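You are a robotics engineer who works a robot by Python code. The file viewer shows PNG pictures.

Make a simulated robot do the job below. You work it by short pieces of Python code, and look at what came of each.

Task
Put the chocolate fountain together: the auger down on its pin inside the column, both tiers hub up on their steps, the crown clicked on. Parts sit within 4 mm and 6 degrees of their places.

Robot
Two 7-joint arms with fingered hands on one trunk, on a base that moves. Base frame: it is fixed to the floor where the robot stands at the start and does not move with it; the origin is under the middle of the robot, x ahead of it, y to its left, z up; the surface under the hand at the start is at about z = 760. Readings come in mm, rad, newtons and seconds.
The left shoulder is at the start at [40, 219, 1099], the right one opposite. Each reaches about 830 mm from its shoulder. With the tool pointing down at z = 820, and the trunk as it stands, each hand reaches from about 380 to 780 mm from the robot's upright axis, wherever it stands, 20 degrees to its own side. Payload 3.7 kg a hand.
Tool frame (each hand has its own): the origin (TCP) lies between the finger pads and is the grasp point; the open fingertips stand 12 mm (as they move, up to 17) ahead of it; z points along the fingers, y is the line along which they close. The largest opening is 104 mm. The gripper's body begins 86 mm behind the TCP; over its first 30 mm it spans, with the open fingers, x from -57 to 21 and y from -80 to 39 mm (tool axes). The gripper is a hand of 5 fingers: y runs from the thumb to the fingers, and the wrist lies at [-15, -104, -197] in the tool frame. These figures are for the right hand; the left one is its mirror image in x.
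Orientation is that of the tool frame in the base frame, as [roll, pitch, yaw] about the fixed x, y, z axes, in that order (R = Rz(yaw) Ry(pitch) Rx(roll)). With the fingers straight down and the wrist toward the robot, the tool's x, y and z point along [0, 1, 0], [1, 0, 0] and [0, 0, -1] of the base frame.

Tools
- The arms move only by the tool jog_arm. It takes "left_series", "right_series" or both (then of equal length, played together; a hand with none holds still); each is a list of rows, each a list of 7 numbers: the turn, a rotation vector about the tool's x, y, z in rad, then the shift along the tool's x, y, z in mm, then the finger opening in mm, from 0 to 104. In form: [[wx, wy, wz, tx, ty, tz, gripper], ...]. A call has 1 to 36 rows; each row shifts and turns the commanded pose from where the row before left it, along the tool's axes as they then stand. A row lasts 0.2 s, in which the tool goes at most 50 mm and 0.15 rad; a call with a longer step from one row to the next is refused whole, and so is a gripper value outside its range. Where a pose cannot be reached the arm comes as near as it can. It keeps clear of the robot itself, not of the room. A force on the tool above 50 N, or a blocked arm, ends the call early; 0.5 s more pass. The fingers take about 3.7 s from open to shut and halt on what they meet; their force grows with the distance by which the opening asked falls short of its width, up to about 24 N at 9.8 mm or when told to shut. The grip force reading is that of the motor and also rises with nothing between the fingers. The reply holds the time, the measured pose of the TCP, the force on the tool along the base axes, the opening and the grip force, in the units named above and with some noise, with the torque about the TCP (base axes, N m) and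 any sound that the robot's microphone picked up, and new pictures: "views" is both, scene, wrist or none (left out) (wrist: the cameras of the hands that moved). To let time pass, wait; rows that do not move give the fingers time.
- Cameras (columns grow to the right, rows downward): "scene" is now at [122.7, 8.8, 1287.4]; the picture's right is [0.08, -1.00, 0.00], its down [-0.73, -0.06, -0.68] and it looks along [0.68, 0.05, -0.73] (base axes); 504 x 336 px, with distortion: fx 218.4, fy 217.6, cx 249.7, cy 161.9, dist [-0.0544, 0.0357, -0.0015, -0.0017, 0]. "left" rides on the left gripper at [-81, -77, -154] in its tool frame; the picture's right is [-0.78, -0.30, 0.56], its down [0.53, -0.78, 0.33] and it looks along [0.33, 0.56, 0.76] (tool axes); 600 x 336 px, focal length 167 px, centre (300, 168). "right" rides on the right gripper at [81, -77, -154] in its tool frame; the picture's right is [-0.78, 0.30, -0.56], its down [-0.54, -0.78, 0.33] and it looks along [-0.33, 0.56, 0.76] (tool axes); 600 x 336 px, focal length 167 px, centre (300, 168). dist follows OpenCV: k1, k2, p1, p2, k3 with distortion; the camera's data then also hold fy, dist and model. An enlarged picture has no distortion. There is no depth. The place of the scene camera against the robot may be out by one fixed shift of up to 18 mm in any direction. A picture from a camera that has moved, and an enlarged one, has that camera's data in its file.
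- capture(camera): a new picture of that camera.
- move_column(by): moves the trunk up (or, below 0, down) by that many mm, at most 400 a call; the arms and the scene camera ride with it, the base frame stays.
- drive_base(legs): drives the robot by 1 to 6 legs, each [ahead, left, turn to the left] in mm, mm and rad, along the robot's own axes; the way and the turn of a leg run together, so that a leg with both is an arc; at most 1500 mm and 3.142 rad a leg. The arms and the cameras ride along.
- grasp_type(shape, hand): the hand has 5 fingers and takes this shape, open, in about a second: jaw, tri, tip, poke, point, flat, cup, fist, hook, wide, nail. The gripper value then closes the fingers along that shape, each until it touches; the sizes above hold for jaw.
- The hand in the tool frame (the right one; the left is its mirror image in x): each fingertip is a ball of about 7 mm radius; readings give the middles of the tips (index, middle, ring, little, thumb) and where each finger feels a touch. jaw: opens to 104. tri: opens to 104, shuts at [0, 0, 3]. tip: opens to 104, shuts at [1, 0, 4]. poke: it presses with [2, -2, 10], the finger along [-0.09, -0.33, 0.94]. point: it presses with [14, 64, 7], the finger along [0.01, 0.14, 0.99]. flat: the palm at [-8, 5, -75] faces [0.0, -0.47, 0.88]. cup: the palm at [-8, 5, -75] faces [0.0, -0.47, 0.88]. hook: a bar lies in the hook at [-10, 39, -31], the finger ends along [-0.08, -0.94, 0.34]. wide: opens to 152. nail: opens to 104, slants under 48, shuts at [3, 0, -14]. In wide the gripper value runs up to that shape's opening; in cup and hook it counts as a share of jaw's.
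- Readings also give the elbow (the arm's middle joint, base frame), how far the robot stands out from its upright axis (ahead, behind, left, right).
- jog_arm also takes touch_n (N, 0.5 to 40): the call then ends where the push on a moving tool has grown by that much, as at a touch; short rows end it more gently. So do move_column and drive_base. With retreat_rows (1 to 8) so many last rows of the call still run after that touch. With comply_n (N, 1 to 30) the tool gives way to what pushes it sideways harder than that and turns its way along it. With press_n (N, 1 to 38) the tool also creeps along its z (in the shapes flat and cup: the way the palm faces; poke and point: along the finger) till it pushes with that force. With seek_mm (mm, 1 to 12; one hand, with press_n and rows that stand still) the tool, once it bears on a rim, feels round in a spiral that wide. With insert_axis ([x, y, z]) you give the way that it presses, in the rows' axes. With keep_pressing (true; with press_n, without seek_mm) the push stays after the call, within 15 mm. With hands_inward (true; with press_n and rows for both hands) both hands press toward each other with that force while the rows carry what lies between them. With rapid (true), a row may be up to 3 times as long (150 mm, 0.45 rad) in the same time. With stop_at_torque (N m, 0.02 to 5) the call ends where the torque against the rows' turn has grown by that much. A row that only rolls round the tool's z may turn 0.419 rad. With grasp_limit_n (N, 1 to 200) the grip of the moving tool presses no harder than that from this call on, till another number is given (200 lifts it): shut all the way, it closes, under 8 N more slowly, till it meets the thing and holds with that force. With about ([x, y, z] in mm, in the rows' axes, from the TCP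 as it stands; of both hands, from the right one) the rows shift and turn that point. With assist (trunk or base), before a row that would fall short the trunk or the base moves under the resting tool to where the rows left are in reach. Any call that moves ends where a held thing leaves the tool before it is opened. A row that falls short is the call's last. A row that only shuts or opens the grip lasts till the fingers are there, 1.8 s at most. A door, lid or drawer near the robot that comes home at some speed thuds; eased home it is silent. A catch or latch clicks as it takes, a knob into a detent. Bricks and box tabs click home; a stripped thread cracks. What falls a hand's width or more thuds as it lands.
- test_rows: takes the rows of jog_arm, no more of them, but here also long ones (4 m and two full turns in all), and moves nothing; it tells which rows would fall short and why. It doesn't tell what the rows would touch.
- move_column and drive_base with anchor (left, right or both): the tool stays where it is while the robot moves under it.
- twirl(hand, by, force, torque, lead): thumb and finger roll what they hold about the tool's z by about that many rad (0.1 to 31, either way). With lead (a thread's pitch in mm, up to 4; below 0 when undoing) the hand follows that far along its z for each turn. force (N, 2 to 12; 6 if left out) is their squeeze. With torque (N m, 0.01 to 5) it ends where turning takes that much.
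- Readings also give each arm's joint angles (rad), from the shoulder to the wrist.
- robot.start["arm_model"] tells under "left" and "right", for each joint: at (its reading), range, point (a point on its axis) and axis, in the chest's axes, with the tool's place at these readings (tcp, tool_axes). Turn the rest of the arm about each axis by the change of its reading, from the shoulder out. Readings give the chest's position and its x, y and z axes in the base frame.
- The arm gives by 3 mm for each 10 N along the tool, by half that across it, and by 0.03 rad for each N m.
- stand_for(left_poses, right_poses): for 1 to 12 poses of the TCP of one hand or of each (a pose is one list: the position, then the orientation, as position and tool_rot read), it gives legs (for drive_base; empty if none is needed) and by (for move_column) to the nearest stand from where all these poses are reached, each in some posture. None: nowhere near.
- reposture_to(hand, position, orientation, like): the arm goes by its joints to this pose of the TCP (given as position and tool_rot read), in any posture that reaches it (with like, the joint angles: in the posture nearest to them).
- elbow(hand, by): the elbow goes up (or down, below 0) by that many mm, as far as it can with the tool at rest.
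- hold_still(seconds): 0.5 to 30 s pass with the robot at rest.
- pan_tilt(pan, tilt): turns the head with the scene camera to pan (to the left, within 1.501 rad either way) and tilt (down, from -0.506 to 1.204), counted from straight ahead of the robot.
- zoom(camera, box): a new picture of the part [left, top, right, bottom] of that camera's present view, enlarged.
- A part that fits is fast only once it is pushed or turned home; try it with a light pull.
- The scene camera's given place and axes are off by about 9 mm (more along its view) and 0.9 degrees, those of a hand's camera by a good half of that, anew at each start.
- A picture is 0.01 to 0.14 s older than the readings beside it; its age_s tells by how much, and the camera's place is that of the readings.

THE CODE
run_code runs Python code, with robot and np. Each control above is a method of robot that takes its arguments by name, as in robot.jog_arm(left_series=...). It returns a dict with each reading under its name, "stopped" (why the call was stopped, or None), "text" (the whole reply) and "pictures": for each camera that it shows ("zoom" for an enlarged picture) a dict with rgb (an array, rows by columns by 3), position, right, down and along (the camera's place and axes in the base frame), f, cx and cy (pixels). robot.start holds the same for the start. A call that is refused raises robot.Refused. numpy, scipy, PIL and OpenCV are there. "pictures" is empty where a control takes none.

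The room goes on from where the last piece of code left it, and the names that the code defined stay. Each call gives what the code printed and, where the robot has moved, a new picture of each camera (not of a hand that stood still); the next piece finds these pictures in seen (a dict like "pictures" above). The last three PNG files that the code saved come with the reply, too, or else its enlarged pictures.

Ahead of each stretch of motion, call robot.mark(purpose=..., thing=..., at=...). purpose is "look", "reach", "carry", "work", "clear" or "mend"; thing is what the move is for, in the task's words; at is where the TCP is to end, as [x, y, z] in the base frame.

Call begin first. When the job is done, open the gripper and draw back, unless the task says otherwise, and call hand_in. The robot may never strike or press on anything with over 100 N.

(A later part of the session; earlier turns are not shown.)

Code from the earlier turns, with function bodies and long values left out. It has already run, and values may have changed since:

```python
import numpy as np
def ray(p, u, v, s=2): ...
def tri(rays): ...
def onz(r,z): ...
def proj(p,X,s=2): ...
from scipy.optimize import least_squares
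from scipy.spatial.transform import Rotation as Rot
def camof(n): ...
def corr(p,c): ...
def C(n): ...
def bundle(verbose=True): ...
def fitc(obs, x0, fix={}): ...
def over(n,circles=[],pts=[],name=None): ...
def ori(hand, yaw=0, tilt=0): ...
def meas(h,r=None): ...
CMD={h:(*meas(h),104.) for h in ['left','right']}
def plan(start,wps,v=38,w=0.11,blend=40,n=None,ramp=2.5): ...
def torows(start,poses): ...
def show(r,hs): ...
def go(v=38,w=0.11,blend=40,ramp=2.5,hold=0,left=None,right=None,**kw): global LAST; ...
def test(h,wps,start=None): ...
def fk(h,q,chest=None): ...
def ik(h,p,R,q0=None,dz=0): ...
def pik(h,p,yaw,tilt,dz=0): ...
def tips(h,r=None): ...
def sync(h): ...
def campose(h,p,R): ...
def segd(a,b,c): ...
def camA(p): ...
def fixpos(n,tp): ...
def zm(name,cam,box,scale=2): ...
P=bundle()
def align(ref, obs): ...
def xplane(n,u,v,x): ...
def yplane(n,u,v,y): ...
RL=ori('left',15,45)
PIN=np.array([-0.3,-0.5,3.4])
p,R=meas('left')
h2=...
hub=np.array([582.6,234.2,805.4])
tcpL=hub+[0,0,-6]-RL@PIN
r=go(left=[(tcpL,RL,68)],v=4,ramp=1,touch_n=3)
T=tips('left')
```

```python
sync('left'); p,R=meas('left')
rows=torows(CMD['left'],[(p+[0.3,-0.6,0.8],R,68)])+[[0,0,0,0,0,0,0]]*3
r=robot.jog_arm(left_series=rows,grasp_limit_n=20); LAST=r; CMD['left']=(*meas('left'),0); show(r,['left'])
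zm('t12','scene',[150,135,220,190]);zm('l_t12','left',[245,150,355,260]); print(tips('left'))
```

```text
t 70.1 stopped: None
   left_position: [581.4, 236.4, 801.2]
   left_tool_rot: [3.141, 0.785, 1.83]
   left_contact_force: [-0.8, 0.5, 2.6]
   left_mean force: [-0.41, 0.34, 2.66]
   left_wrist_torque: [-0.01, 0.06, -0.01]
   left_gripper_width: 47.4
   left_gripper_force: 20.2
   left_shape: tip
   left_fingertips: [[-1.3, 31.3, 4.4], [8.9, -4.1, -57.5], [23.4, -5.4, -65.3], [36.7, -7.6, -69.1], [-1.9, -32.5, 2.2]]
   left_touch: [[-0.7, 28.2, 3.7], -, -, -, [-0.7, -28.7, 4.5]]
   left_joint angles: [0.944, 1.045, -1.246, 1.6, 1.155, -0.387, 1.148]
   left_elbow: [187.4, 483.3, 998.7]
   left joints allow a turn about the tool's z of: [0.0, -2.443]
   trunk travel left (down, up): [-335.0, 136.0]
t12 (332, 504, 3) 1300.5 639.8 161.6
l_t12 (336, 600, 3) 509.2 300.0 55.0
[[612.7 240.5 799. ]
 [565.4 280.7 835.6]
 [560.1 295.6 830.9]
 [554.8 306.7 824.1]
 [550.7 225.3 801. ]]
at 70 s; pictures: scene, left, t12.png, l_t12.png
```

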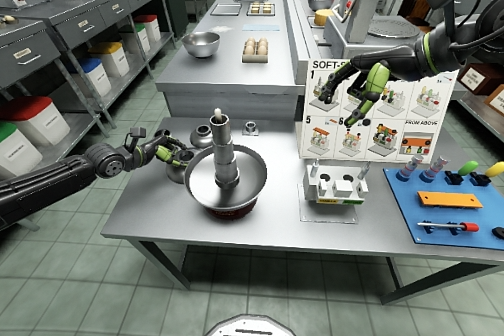

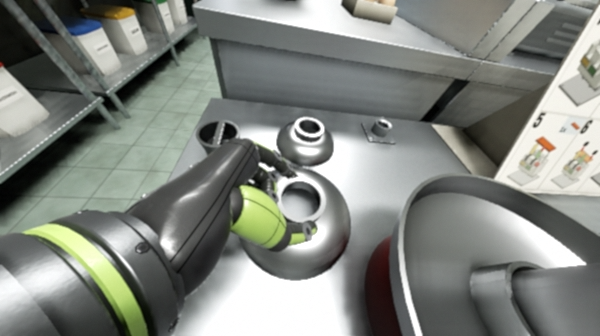

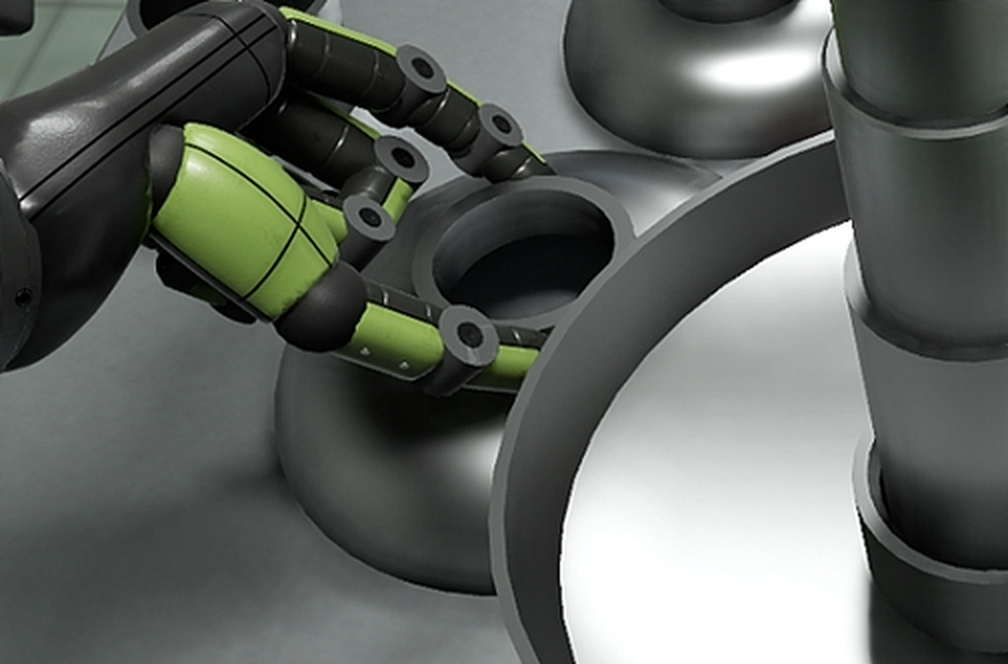

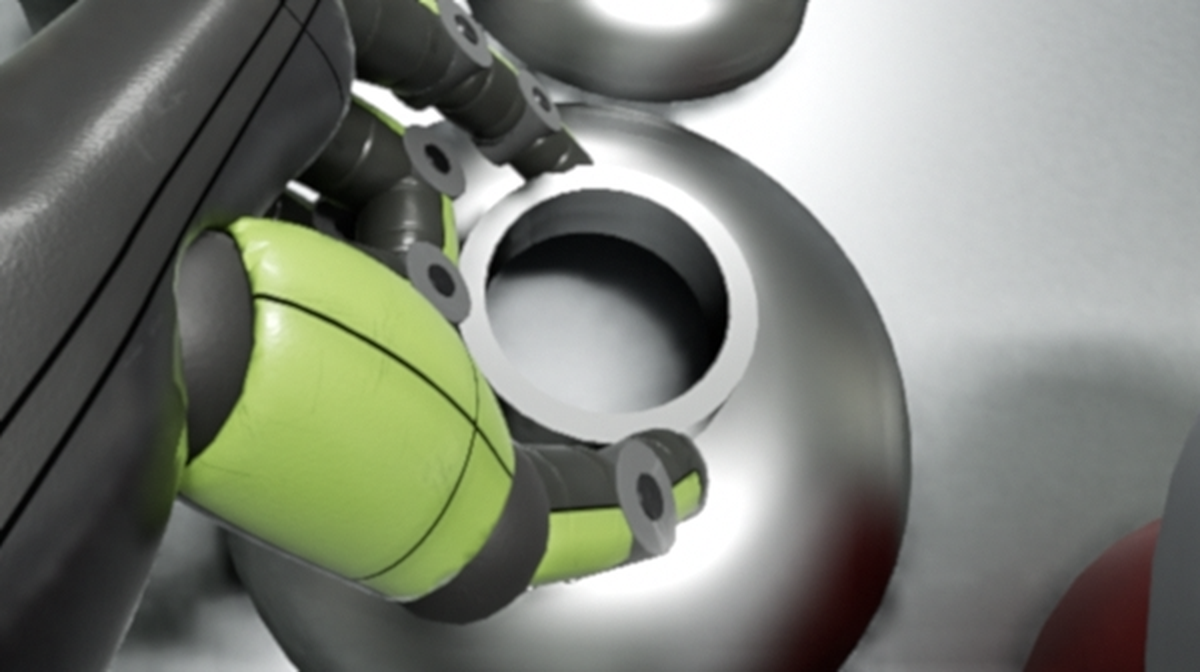

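```python
robot.mark(purpose='carry',thing='large tier',at=[476,92,938])
sync('left'); p,R=meas('left'); pL0=p.copy()
r=go(left=[(p+[0,2,15],R,0),(p+[4,20,55],R,0)],v=16,blend=10)
zm('t13','scene',[135,115,235,190]);zm('l_t13','left',[245,150,355,260]);zm('r_t13','right',[180,90,290,165])
```

```text
left err [ 0.9  1.  -1.3] [0.14, -0.09, 0.12]
t 72.0 stopped: None
   left_position: [586.3, 257.4, 854.9]
   left_tool_rot: [3.138, 0.783, 1.83]
   left_contact_force: [-0.1, 0.3, -1.2]
   left_wrist_torque: [-0.02, -0.02, -0.03]
   left_gripper_width: 46.8
   left_gripper_force: 20.3
   left_shape: tip
   left_fingertips: [[-1.3, 31.3, 4.4], [8.2, -2.5, -59.5], [24.6, -4.7, -65.5], [36.7, -5.1, -69.8], [-1.9, -32.5, 2.2]]
   left_touch: [[-1.2, 28.0, 4.5], -, -, -, [-2.1, -27.2, 3.7]]
   left_joint angles: [1.033, 1.11, -1.21, 1.632, 1.326, -0.487, 1.031]
   left_elbow: [177.3, 494.4, 1024.3]
   left joints allow a turn about the tool's z of: [0.0, -2.443]
   trunk travel left (down, up): [-335.0, 136.0]
t13 (332, 504, 3) 951.8 536.5 206.8
l_t13 (336, 600, 3) 509.2 300.0 55.0
r_t13 (336, 600, 3) 746.9 591.2 349.4
at 72 s; pictures: scene, left, t13.png, l_t13.png, r_t13.png
```

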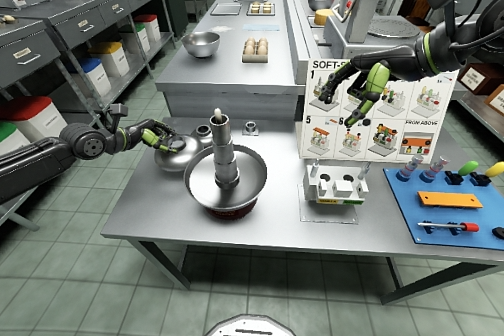

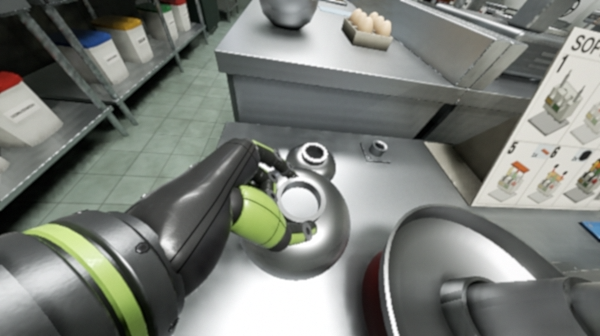

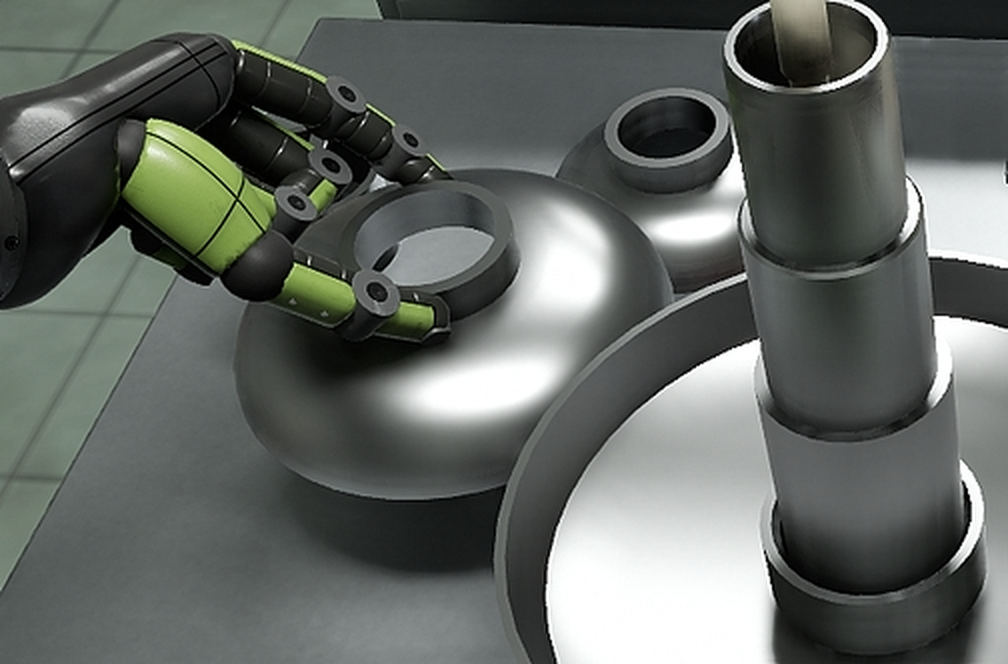

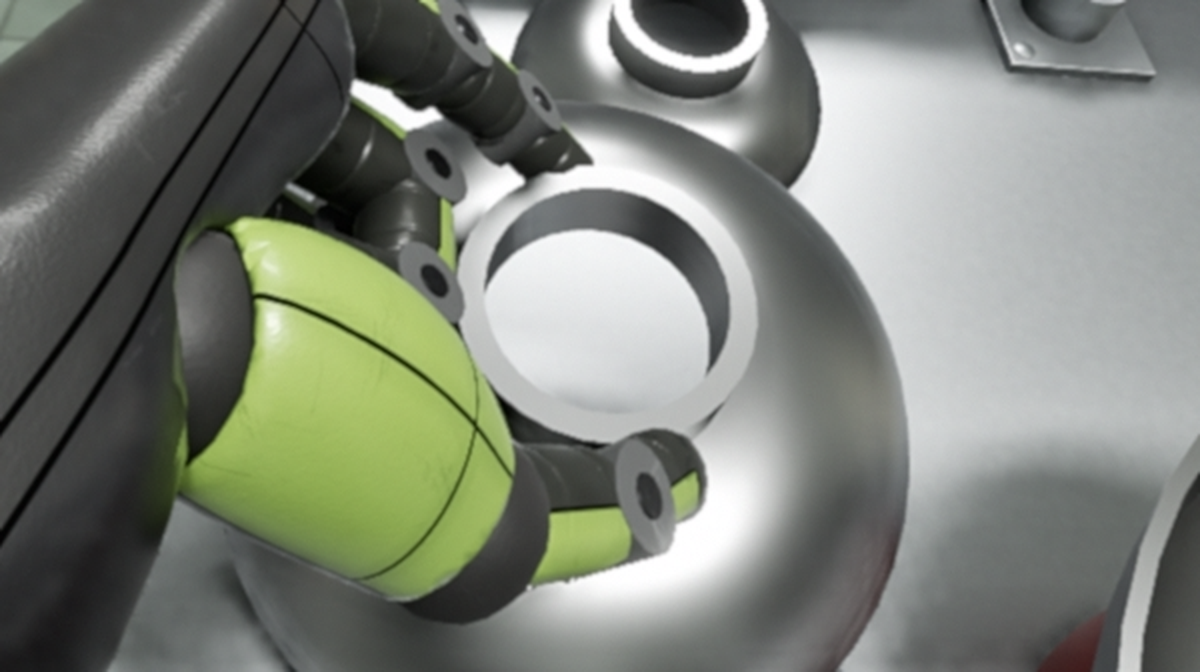

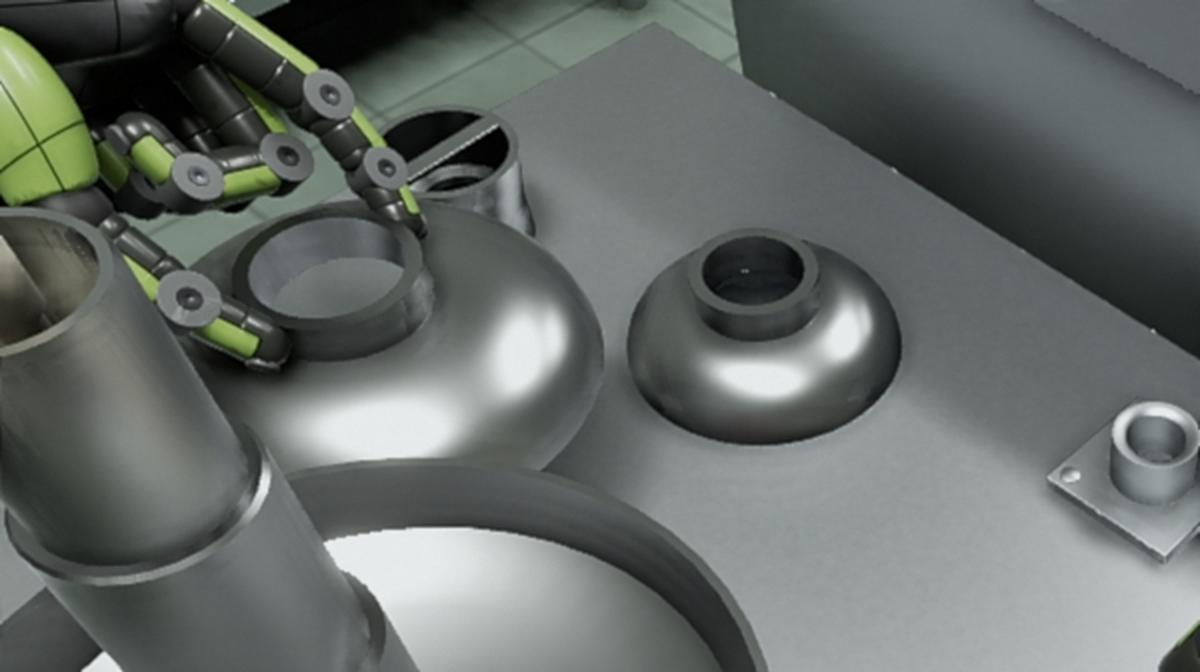

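```python
sync('left'); p,R=meas('left'); R=RL
wps=[([580,250,960],R,0),([545,190,1120],R,0),([475.8,91.4,1120],R,0),([475.8,91.4,1052],R,0)]
ps=plan(CMD['left'],[(np.array(a,float),b,c) for a,b,c in wps],30,blend=28,ramp=3);print(np.array([x[0] for x in ps]))
t=robot.test_rows(left_series=torows(CMD['left'],ps));print(t['text'])
if 'every row is in reach' in t['text']:
    r=go(left=wps,v=30,ramp=3,blend=28)
    zm('t14','scene',[165,85,275,185]);zm('l_t14','left',[255,160,345,250]);zm('r_t14','right',[90,70,260,210])
```

```text
[[ 586.   257.1  859.8]
 [ 585.1  256.   874.3]
 [ 583.7  254.3  898.6]
 [ 581.9  252.3  927.8]
 [ 579.4  248.7  956.5]
 [ 574.7  241.   984. ]
 [ 568.9  230.9 1010.9]
 [ 563.   220.8 1037.7]
 [ 557.1  210.8 1064.6]
 [ 551.2  200.7 1091.5]
 [ 543.1  187.7 1112.7]
 [ 529.2  167.5 1120. ]
 [ 512.4  143.6 1120. ]
 [ 495.6  119.6 1120. ]
 [ 481.5   99.5 1115.4]
 [ 475.9   91.5 1095.8]
 [ 475.8   91.4 1071.5]
 [ 475.8   91.4 1056.9]
 [ 475.8   91.4 1052. ]]
every row is in reach
left fingertips at the last pose, as now bent (base frame): [[507.0, 95.0, 1051.0], [460.0, 136.0, 1088.0], [454.0, 151.0, 1081.0], [451.0, 162.0, 1076.0], [445.0, 79.0, 1052.0]]
left err [ 0.9 -0.2  1.5] [0.17, -0.11, -0.12]
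t 76.9 stopped: None
   left_position: [476.7, 91.2, 1053.5]
   left_tool_rot: [3.138, 0.783, 1.828]
   left_contact_force: [0.2, -0.2, -1.4]
   left_wrist_torque: [0.0, 0.01, -0.04]
   left_gripper_width: 45.8
   left_gripper_force: 19.9
   left_shape: tip
   left_fingertips: [[0.1, 31.4, 4.0], [8.2, -2.5, -59.5], [24.6, -4.7, -65.5], [36.7, -5.1, -69.8], [-0.7, -31.8, 3.3]]
   left_touch: [[1.3, 28.0, 3.7], -, -, -, [-0.9, -28.5, 4.1]]
   left_joint angles: [1.503, 0.962, -1.154, 2.224, 1.075, -1.18, 1.848]
   left_elbow: [235.2, 470.0, 1091.1]
   left joints allow a turn about the tool's z of: [0.873, -1.571]
   trunk travel left (down, up): [-335.0, 136.0]
t14 (332, 504, 3) 715.2 350.1 254.8
l_t14 (336, 600, 3) 622.4 300.0 29.9
r_t14 (336, 600, 3) 400.1 600.0 235.2
at 77 s; pictures: scene, left, t14.png, l_t14.png, r_t14.png
```

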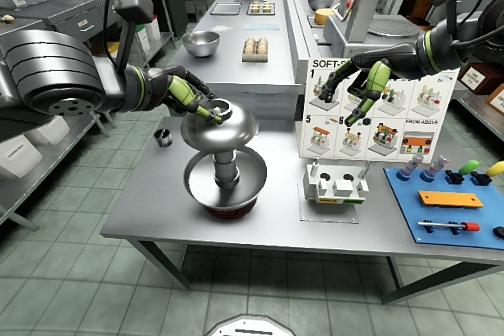

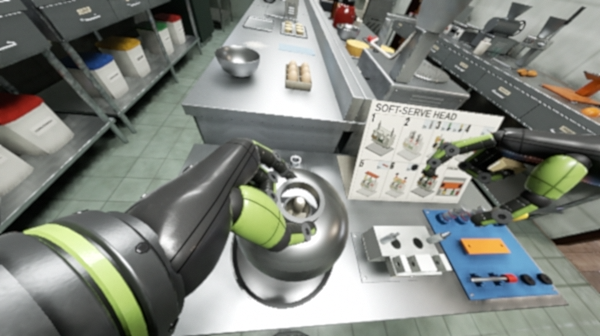

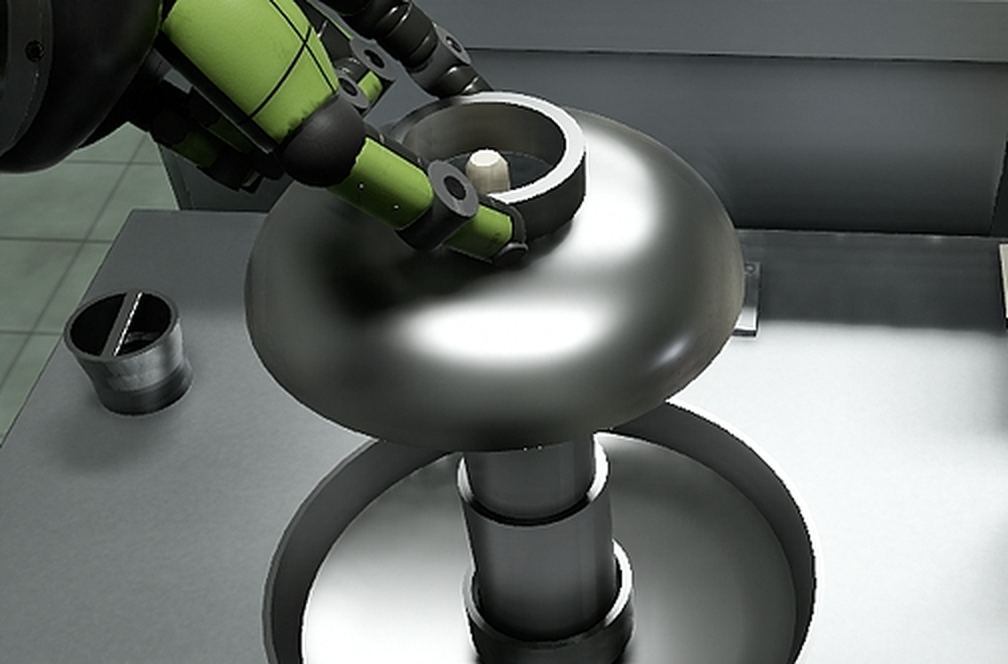

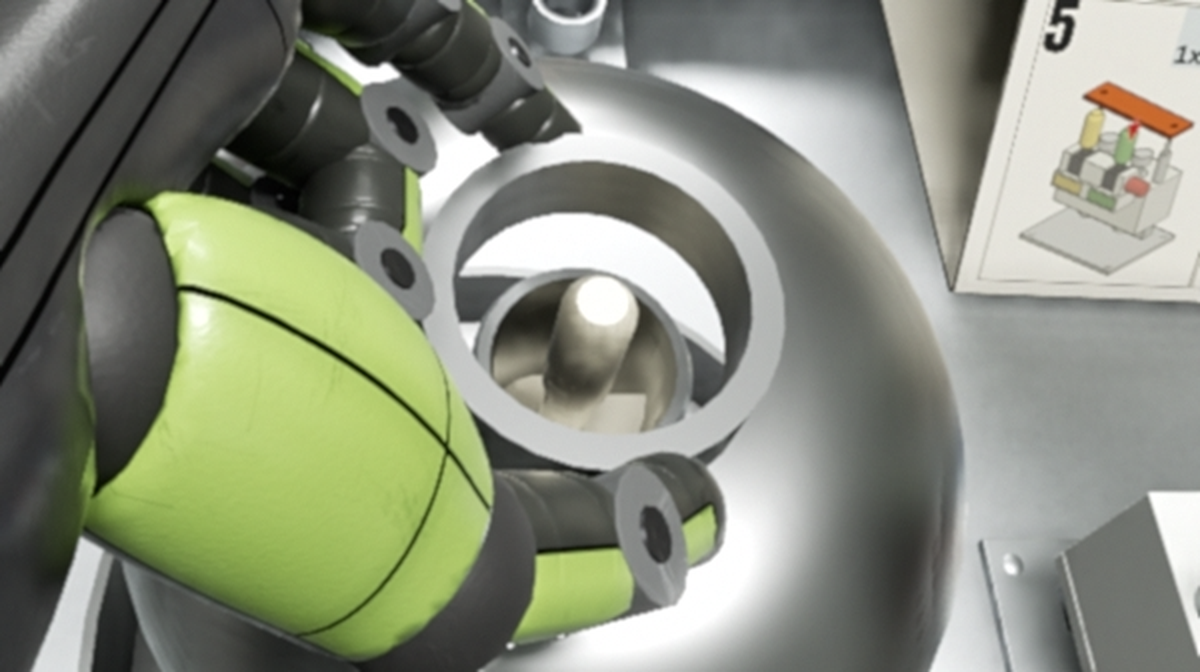

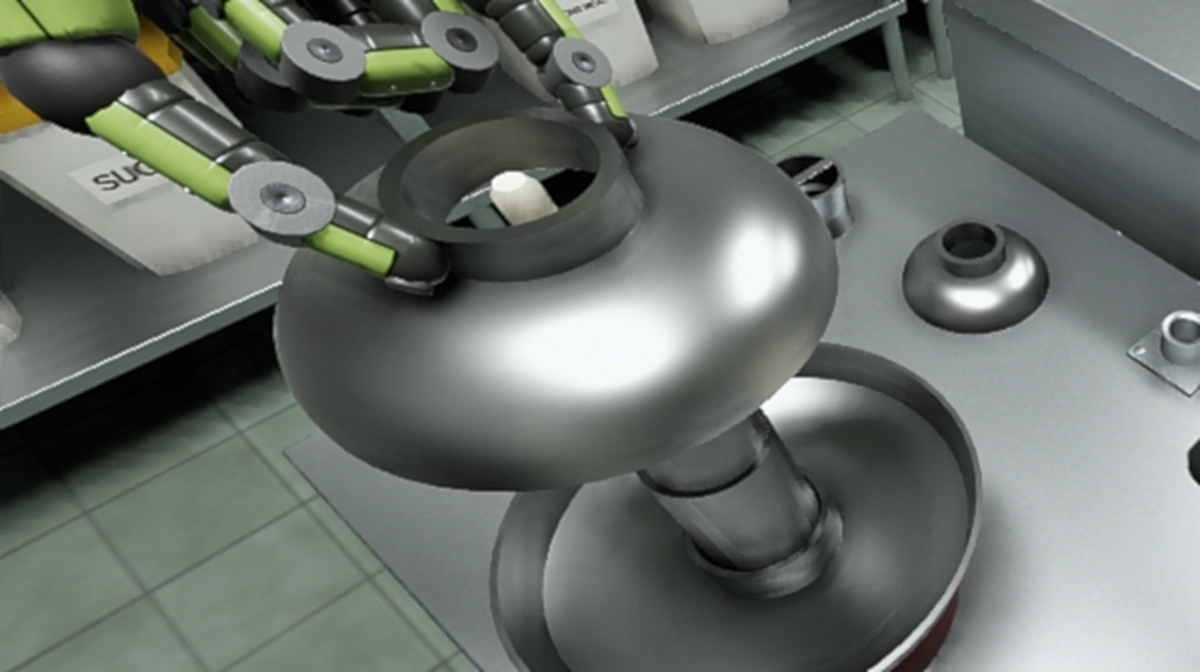

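```python
p,R=meas('left')
HIN=[(454,290),(590,161),(751,305),(625,433),(500,192),(700,208),(510,393),(712,400)]
hi=fitc({'l_t14':HIN},[476,88,1058,23.2],{3:23.2});print(hi,hi[0][:3]-p)
hb_=fitc({'l_t14':[(570,212),(490,238),(660,240),(712,298),(724,350)]},[476,88,1041,23.2],{3:23.2});print(hb_)
c=fitc({'l_t14':[(474,365),(560,269),(693,380),(500,298),(660,300)]},[476,88,1030,18],{3:18});print(c)
c=fitc({'l_t14':[(474,365),(560,269),(693,380),(500,298),(660,300)]},[476,88,1030,18],{3:18,2:1030});print(c)
print(tri([ray(C('l_t14'),603,300),ray(C('t14'),485,157),ray(C('r_t14'),509,181)]))
ho=fitc({'l_t14':[(421,285),(590,134),(786,310),(600,470)],'t14':[(500,92),(586,145),(550,190),(410,110)],'r_t14':[(378,195),(520,107),(618,158),(470,244),(570,214)]},[476,88,1058,28]);print(ho)
rim=fitc({'t14':[(245,300),(480,452),(747,275),(330,412),(650,405)],'r_t14':[(273,330),(520,491),(839,265),(360,455),(720,437)],'l_t14':[(966,490),(935,640)]},[476,88,1013,76]);print(rim)
```

```text
(array([ 479.6,   87.6, 1049.8,   23.2]), 0.32) [ 2.9 -3.6 -3.7]
(array([ 476.8,   89.3, 1038.3,   23.2]), 0.09)
(array([ 474.1,   88.5, 1033.5,   18. ]), 0.1)
(array([ 476.1,   87.9, 1030. ,   18. ]), 0.26)
(array([ 475.6,   88.3, 1053. ]), [0.3, 0.8, 0.5])
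(array([ 475.5,   88.4, 1056.4,   28.2]), 1.02)
(array([ 475.7,   89.9, 1012.3,   75.8]), 2.48)
at 77 s; pictures: none, as the robot has not moved
```

```python
def fitbody(rings,x0):
    # rings: list of (depth below top, radius, {img:pts}); returns top centre and up-axis slope
    rs=[(h,r_,ray(C(n),u,v)) for h,r_,ob in rings for n in ob for u,v in ob[n]]
    def res(x):
        a=np.array([x[3],x[4],1.]);a/=np.linalg.norm(a);o_=[]
        for h,r_,(o,d) in rs:
            c=x[:3]-a*h; X=o+d*((c-o)@a)/(d@a); o_.append(np.linalg.norm(X-c)-r_)
        return o_
    s=least_squares(res,np.r_[x0,0,0],loss='soft_l1',f_scale=0.5); print('centre',s.x[:3],'lean deg (x,y)',np.degrees(s.x[3:]),'res',np.round(s.fun,1).tolist()); return s.x
x=fitbody([(0,23.0,{'l_t14':HIN}),(17,23.0,{'l_t14':[(570,212),(490,238),(660,240),(712,298),(724,350)]}),
 (0,28,{'l_t14':[(421,285),(590,134),(786,310),(600,470)],'t14':[(500,92),(586,145),(550,190),(410,110)],'r_t14':[(378,195),(520,107),(618,158),(470,244),(570,214)]}),
 (45,75,{'t14':[(245,300),(480,452),(747,275),(330,412),(650,405)],'r_t14':[(520,491),(839,265),(360,455),(720,437)],'l_t14':[(966,490),(935,640)]})],[476,88,1057])
```

```text
centre [ 476.3   88.5 1056. ] lean deg (x,y) [-0.5 -1.5] res [-0.3, -0.4, -0.6, -0.8, -0.5, -1.1, -0.9, -0.6, 0.2, 0.3, -0.1, -0.0, -0.3, -0.5, -0.2, -0.1, -0.6, -1.6, 1.1, 1.3, -0.3, 0.8, 0.8, -0.9, -0.4, -2.4, -0.5, 0.9, 0.7, -1.9, -0.5, -0.1, -0.5, -0.2, 1.1, 0.3, -1.3]
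at 77 s; pictures: none, as the robot has not moved
```

```python
sync('left'); p,R=meas('left')
R2=Rot.from_euler('x',-1,degrees=True).as_matrix()@R
r=go(left=[(p+[-0.3,-0.6,-54],R2,0)],v=12,ramp=2)
zm('t15','scene',[180,110,270,180]);zm('l_t15','left',[255,160,345,250]);zm('r_t15','right',[130,105,230,175])
```

```text
left err [-1.3 -1.  -1.7] [0.0, -0.05, 0.02]
t 78.6 stopped: None
   left_position: [475.1, 89.6, 997.8]
   left_tool_rot: [-3.14, 0.8, 1.832]
   left_contact_force: [0.2, 0.6, -2.0]
   left_wrist_torque: [-0.02, 0.0, -0.01]
   left_gripper_width: 45.8
   left_gripper_force: 20.1
   left_shape: tip
   left_fingertips: [[0.1, 31.4, 4.0], [8.2, -2.5, -59.5], [24.6, -4.7, -65.5], [36.7, -5.1, -69.8], [-0.7, -31.8, 3.3]]
   left_touch: [[1.4, 28.0, 4.4], -, -, -, [-1.3, -27.0, 4.0]]
   left_joint angles: [1.351, 0.995, -1.197, 2.269, 0.901, -1.082, 1.901]
   left_elbow: [222.7, 473.1, 1056.5]
   left joints allow a turn about the tool's z of: [0.873, -1.571]
   trunk travel left (down, up): [-335.0, 136.0]
t15 (332, 504, 3) 1026.4 368.6 245.8
l_t15 (336, 600, 3) 622.4 300.0 29.9
r_t15 (336, 600, 3) 800.2 876.0 302.4
at 79 s; pictures: scene, left, t15.png, l_t15.png, r_t15.png
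```

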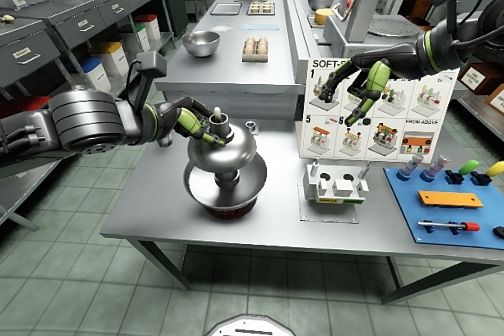

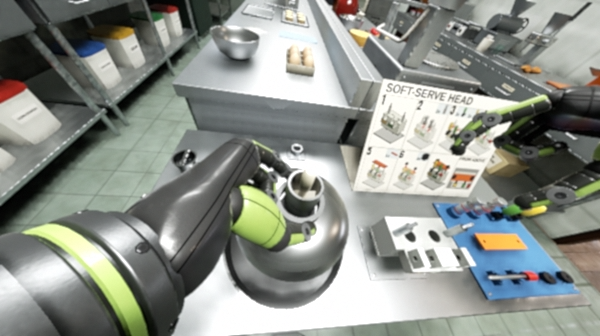

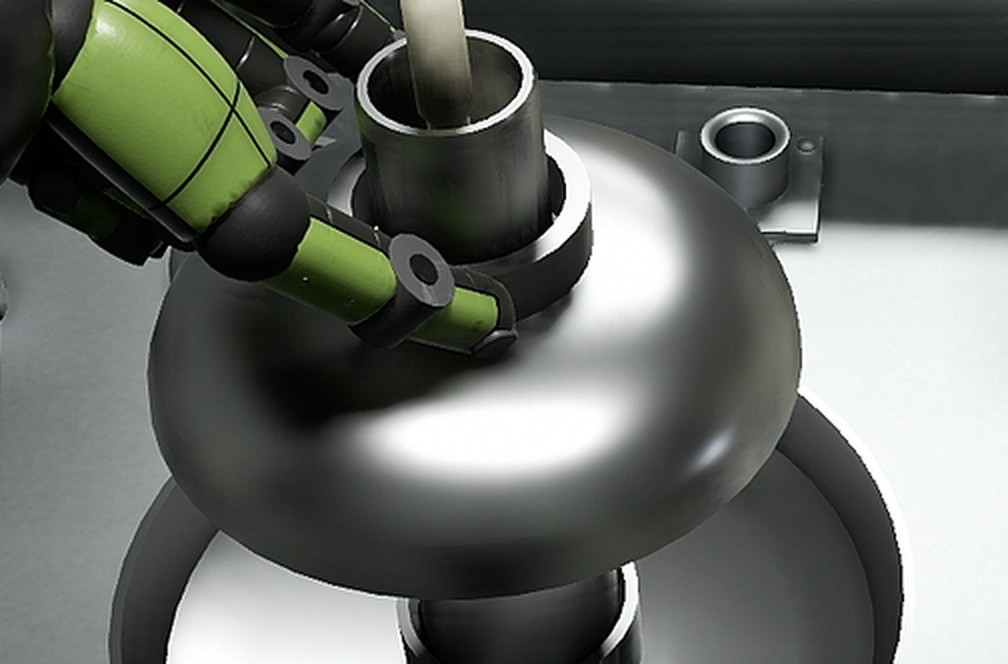

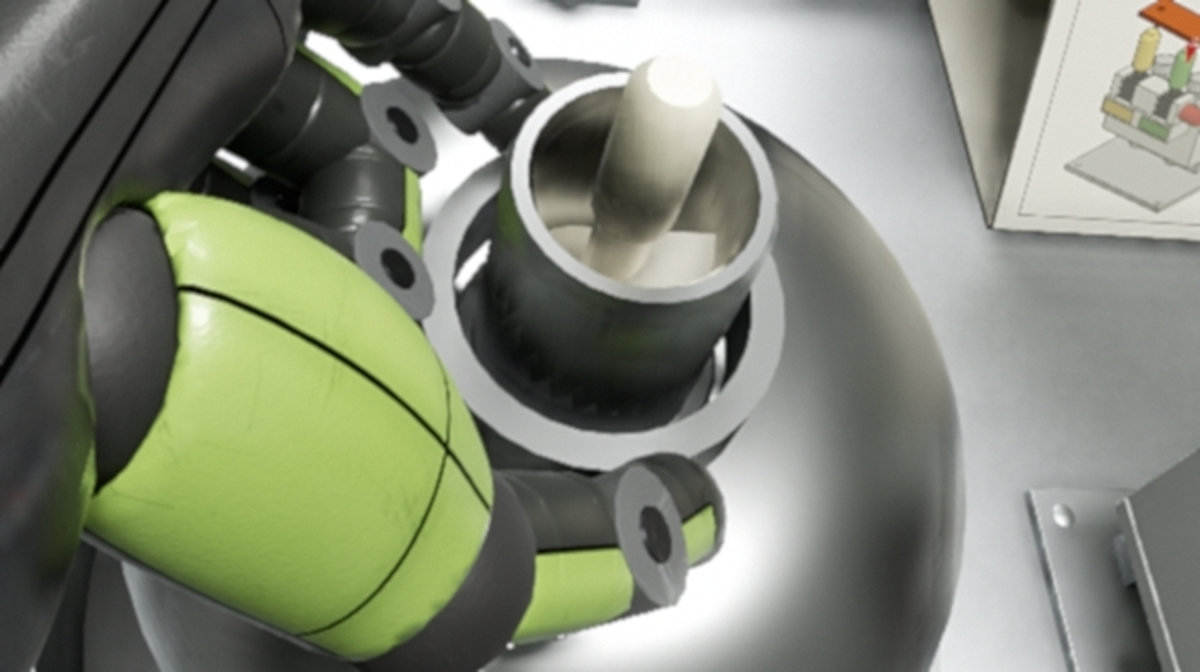

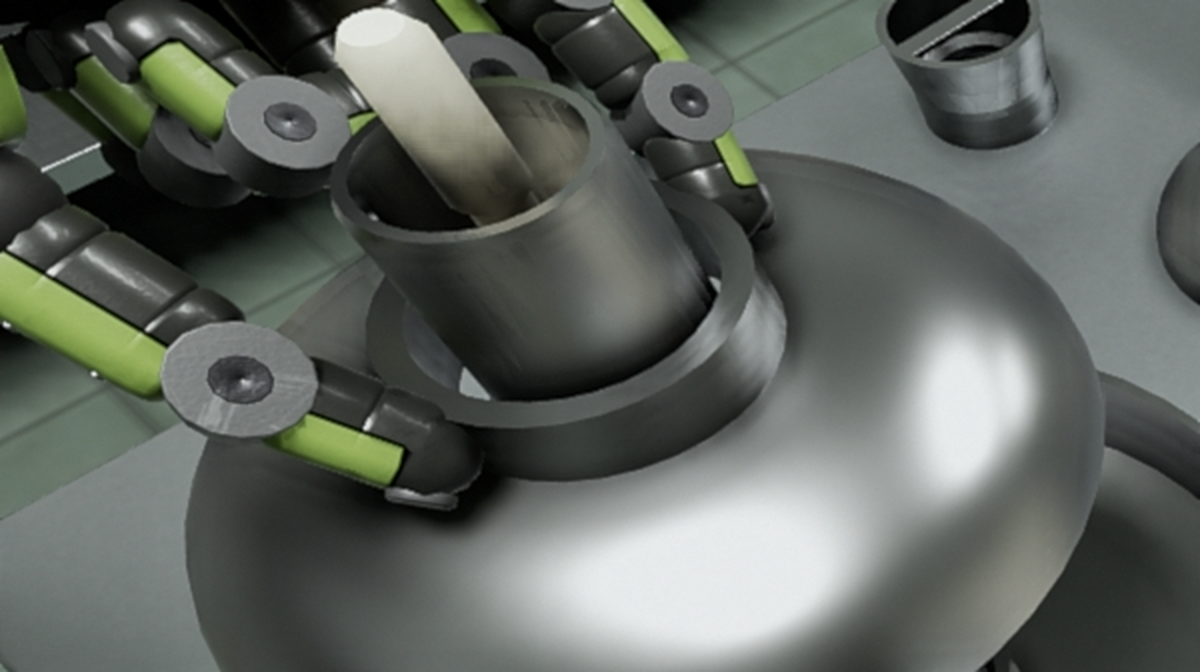

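```python
def gaps(n,sil,bore,z,rb):
    # sil: two silhouette lines of the column [(p,q),(p,q)], bore: points on the bore's top edge
    c=fitc({n:bore},[476,88,z,rb],{2:z})[0]; o=C(n)['position']; ds=[]
    for a,b in sil:
        nn=np.cross(ray(C(n),*a)[1],ray(C(n),*b)[1]); nn/=np.linalg.norm(nn); dd=(c[:3]-o)@nn
        if dd>0: nn=-nn
        ds.append((abs(dd),nn))
    off=(ds[0][0]-ds[1][0])/2*(ds[0][1]-ds[1][1])/2
    print(n,'bore',c,'dists',[round(d[0],1) for d in ds],'column minus hub',off); return off
o1=gaps('t15',[((359,130),(375,220)),((541,110),(550,205))],[(351,197),(567,188),(545,234),(490,261),(548,155)],1001,23)
o2=gaps('r_t15',[((345,228),(488,392)),((625,140),(712,290))],[(404,330),(530,402),(722,275),(660,363),(440,385),(690,226)],1001,23)
o3=gaps('l_t15',[((500,185),(485,280)),((770,255),(722,345))],HIN,1001,23)
```

```text
t15 bore [ 473.5   87.5 1001.    22.9] dists [np.float64(18.3), np.float64(19.2)] column minus hub [ 0.1 -0.4 -0. ]
r_t15 bore [ 474.8   87.7 1001.    22.8] dists [np.float64(17.8), np.float64(19.5)] column minus hub [ 0.8 -0.1 -0. ]
l_t15 bore [ 474.4   87.2 1001.    22.3] dists [np.float64(17.8), np.float64(19.1)] column minus hub [-0.2 -0.6  0. ]
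at 79 s; pictures: none, as the robot has not moved
```

```python
sync('left'); p,R=meas('left')
r=go(left=[(p+[0.8,-0.3,-2],R,0),(p+[0.8,-0.3,-65],R,0)],v=4.5,ramp=2,blend=1,touch_n=4)
zm('t16','scene',[175,110,275,195]);zm('l_t16','left',[245,130,355,250]);zm('r_t16','right',[130,105,250,195])
```

```text
left err [-0.8 -0.5  7. ] [0.02, -0.08, 0.09]
t 82.5 stopped: stopped in row 17 (left hand): the force on the tool changed by as much as was asked; the commanded pose now lies on the row's line, as far along as the tool got
   left_position: [475.1, 88.8, 939.8]
   left_tool_rot: [3.141, 0.8, 1.832]
   left_contact_force: [0.3, -0.2, 0.1]
   left_wrist_torque: [-0.02, -0.05, -0.02]
   left_gripper_width: 46.1
   left_gripper_force: 20.6
   left_shape: tip
   left_fingertips: [[0.1, 31.4, 4.0], [8.2, -2.5, -59.5], [24.6, -4.7, -65.5], [36.7, -5.1, -69.8], [-0.7, -31.8, 3.3]]
   left_touch: [[0.7, 28.9, 5.1], -, -, -, [-0.3, -27.9, 4.6]]
   left_joint angles: [1.197, 1.004, -1.258, 2.265, 0.693, -0.986, 1.95]
   left_elbow: [215.5, 475.9, 1032.1]
   left joints allow a turn about the tool's z of: [6.283, -1.571]
   trunk travel left (down, up): [-335.0, 136.0]
   stopped in row 17 (left hand): the force on the tool changed by as much as was asked; the commanded pose now lies on the row's line, as far along as the tool got
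t16 (332, 504, 3) 843.5 347.9 202.4
l_t16 (336, 600, 3) 466.8 300.0 106.4
r_t16 (336, 600, 3) 622.4 710.7 235.2
at 83 s; pictures: scene, left, t16.png, l_t16.png, r_t16.png
```

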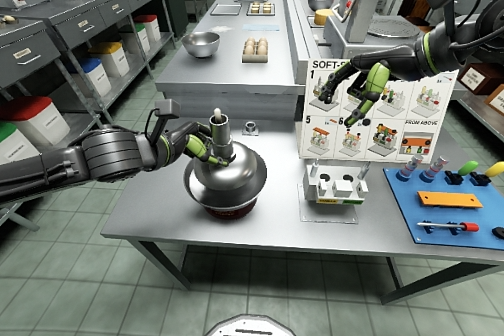

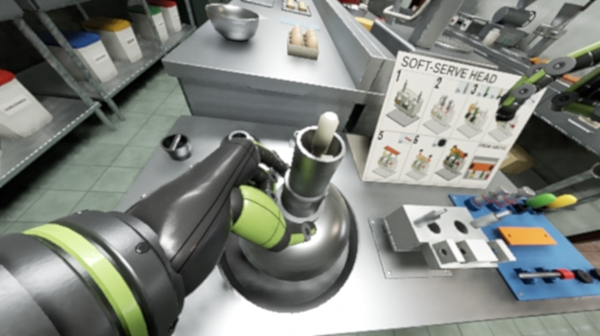

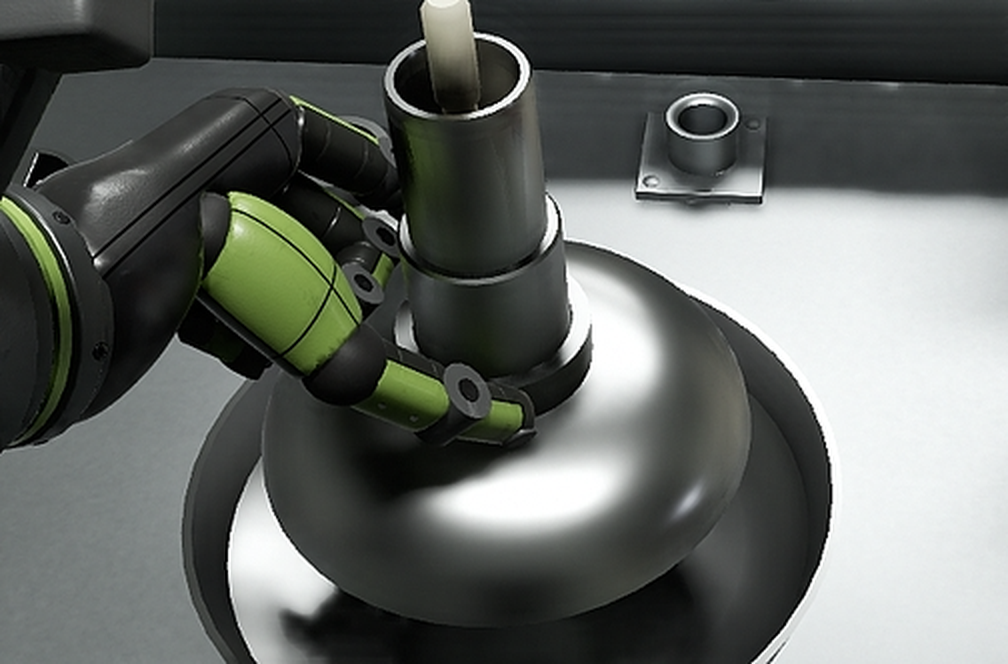

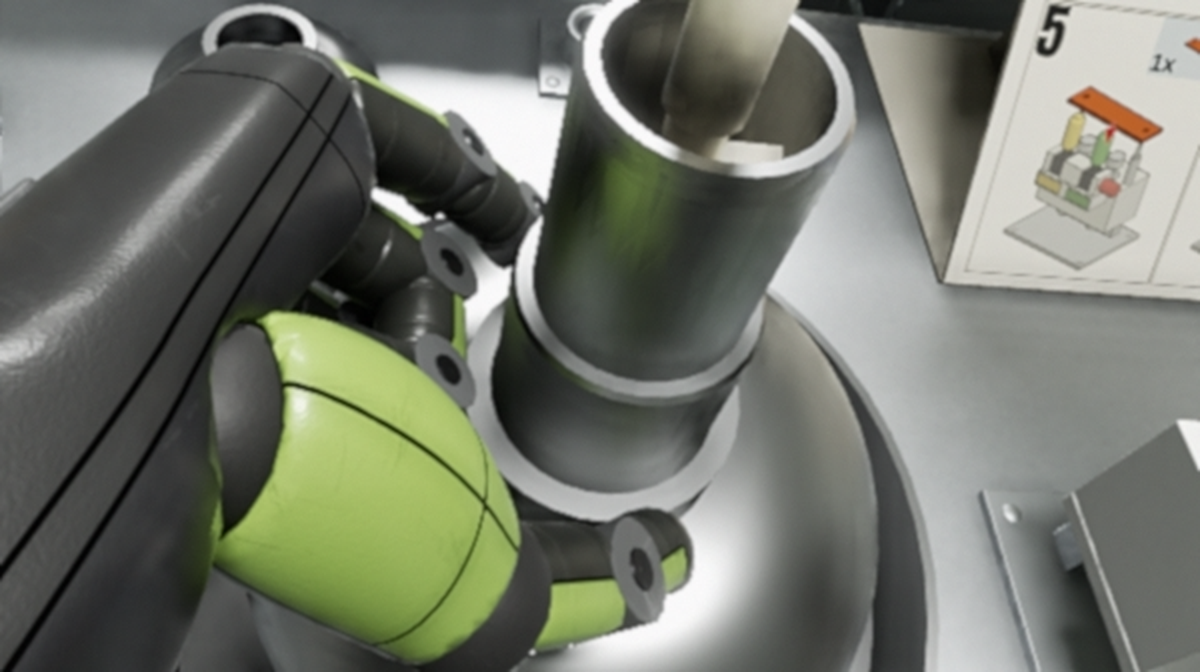

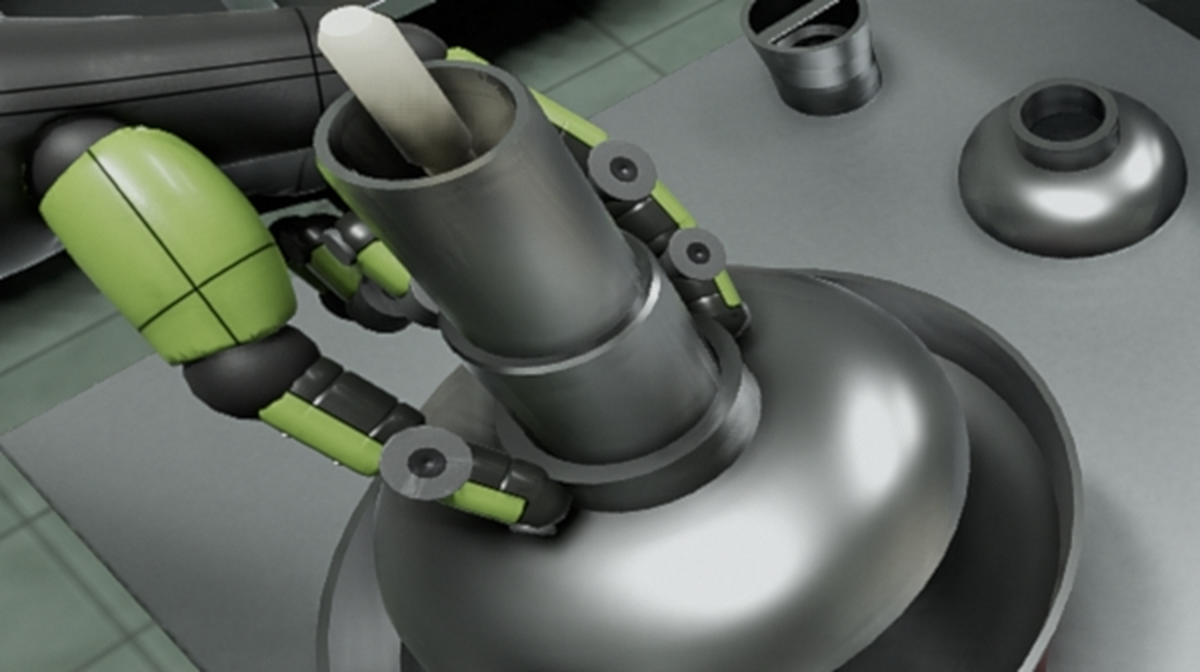

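```python
RS=ori('left',22,42)
hubS=np.array([719.3,212.8,800.2]); tcpS=hubS+[0,0,-5.5]-RS@PIN
sync('left'); p,R=meas('left')
lean=Rot.from_euler('z',15,degrees=True).apply([0,1,0])
w1=[(p+lean*70+[0,0,35],R,70)]
w2=[([600,215,945],ori('left',19,44),68),(tcpS+[-5,0,70],RS,64),(tcpS+[0,0,18],RS,62)]
t=test('left',w1+w2+[(tcpS,RS,62),(tcpS+[0,0,60],RS,0),([560,150,1115],RS,0),([476,90,1115],RS,0),([476,90,990],RS,0)])
if 'every row is in reach' in t['text']:
    robot.mark(purpose='clear',thing='large tier',at=[float(x) for x in w1[0][0]])
    st=(p,R,66); rows=[[0,0,0,0,0,0,66]]+torows(st,plan(st,w1,v=24,ramp=2))
    r=robot.jog_arm(left_series=rows); LAST=r; CMD['left']=(*meas('left'),70); show(r,['left'])
    zm('t17','scene',[175,110,275,195]);zm('l_t17','left',[270,130,420,280]);zm('r_t17','right',[130,105,270,215])
```

```text
every row is in reach
left fingertips at the last pose, as now bent (base frame): [[507.0, 100.0, 986.0], [456.0, 132.0, 1027.0], [449.0, 146.0, 1021.0], [444.0, 158.0, 1016.0], [448.0, 76.0, 988.0]]
t 84.9 stopped: None
   left_position: [456.9, 156.5, 974.2]
   left_tool_rot: [-3.139, 0.801, 1.831]
   left_contact_force: [-0.5, -0.8, 0.1]
   left_wrist_torque: [0.01, 0.0, 0.01]
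   left_gripper_width: 71.4
   left_gripper_force: 0.1
   left_shape: tip
   left_fingertips: [[0.0, 42.0, 4.1], [8.8, -4.0, -46.7], [24.6, -7.2, -55.4], [36.0, -7.4, -61.7], [-0.2, -42.2, 2.0]]
   left_joint angles: [1.244, 1.264, -1.19, 2.318, 0.96, -0.869, 1.766]
   left_elbow: [149.1, 517.3, 1067.6]
   left joints allow a turn about the tool's z of: [0.524, -1.745]
   trunk travel left (down, up): [-335.0, 136.0]
t17 (332, 504, 3) 843.5 347.9 202.4
l_t17 (336, 600, 3) 373.4 199.2 85.1
r_t17 (336, 600, 3) 509.2 605.5 192.4
at 85 s; pictures: scene, left, t17.png, l_t17.png, r_t17.png
```

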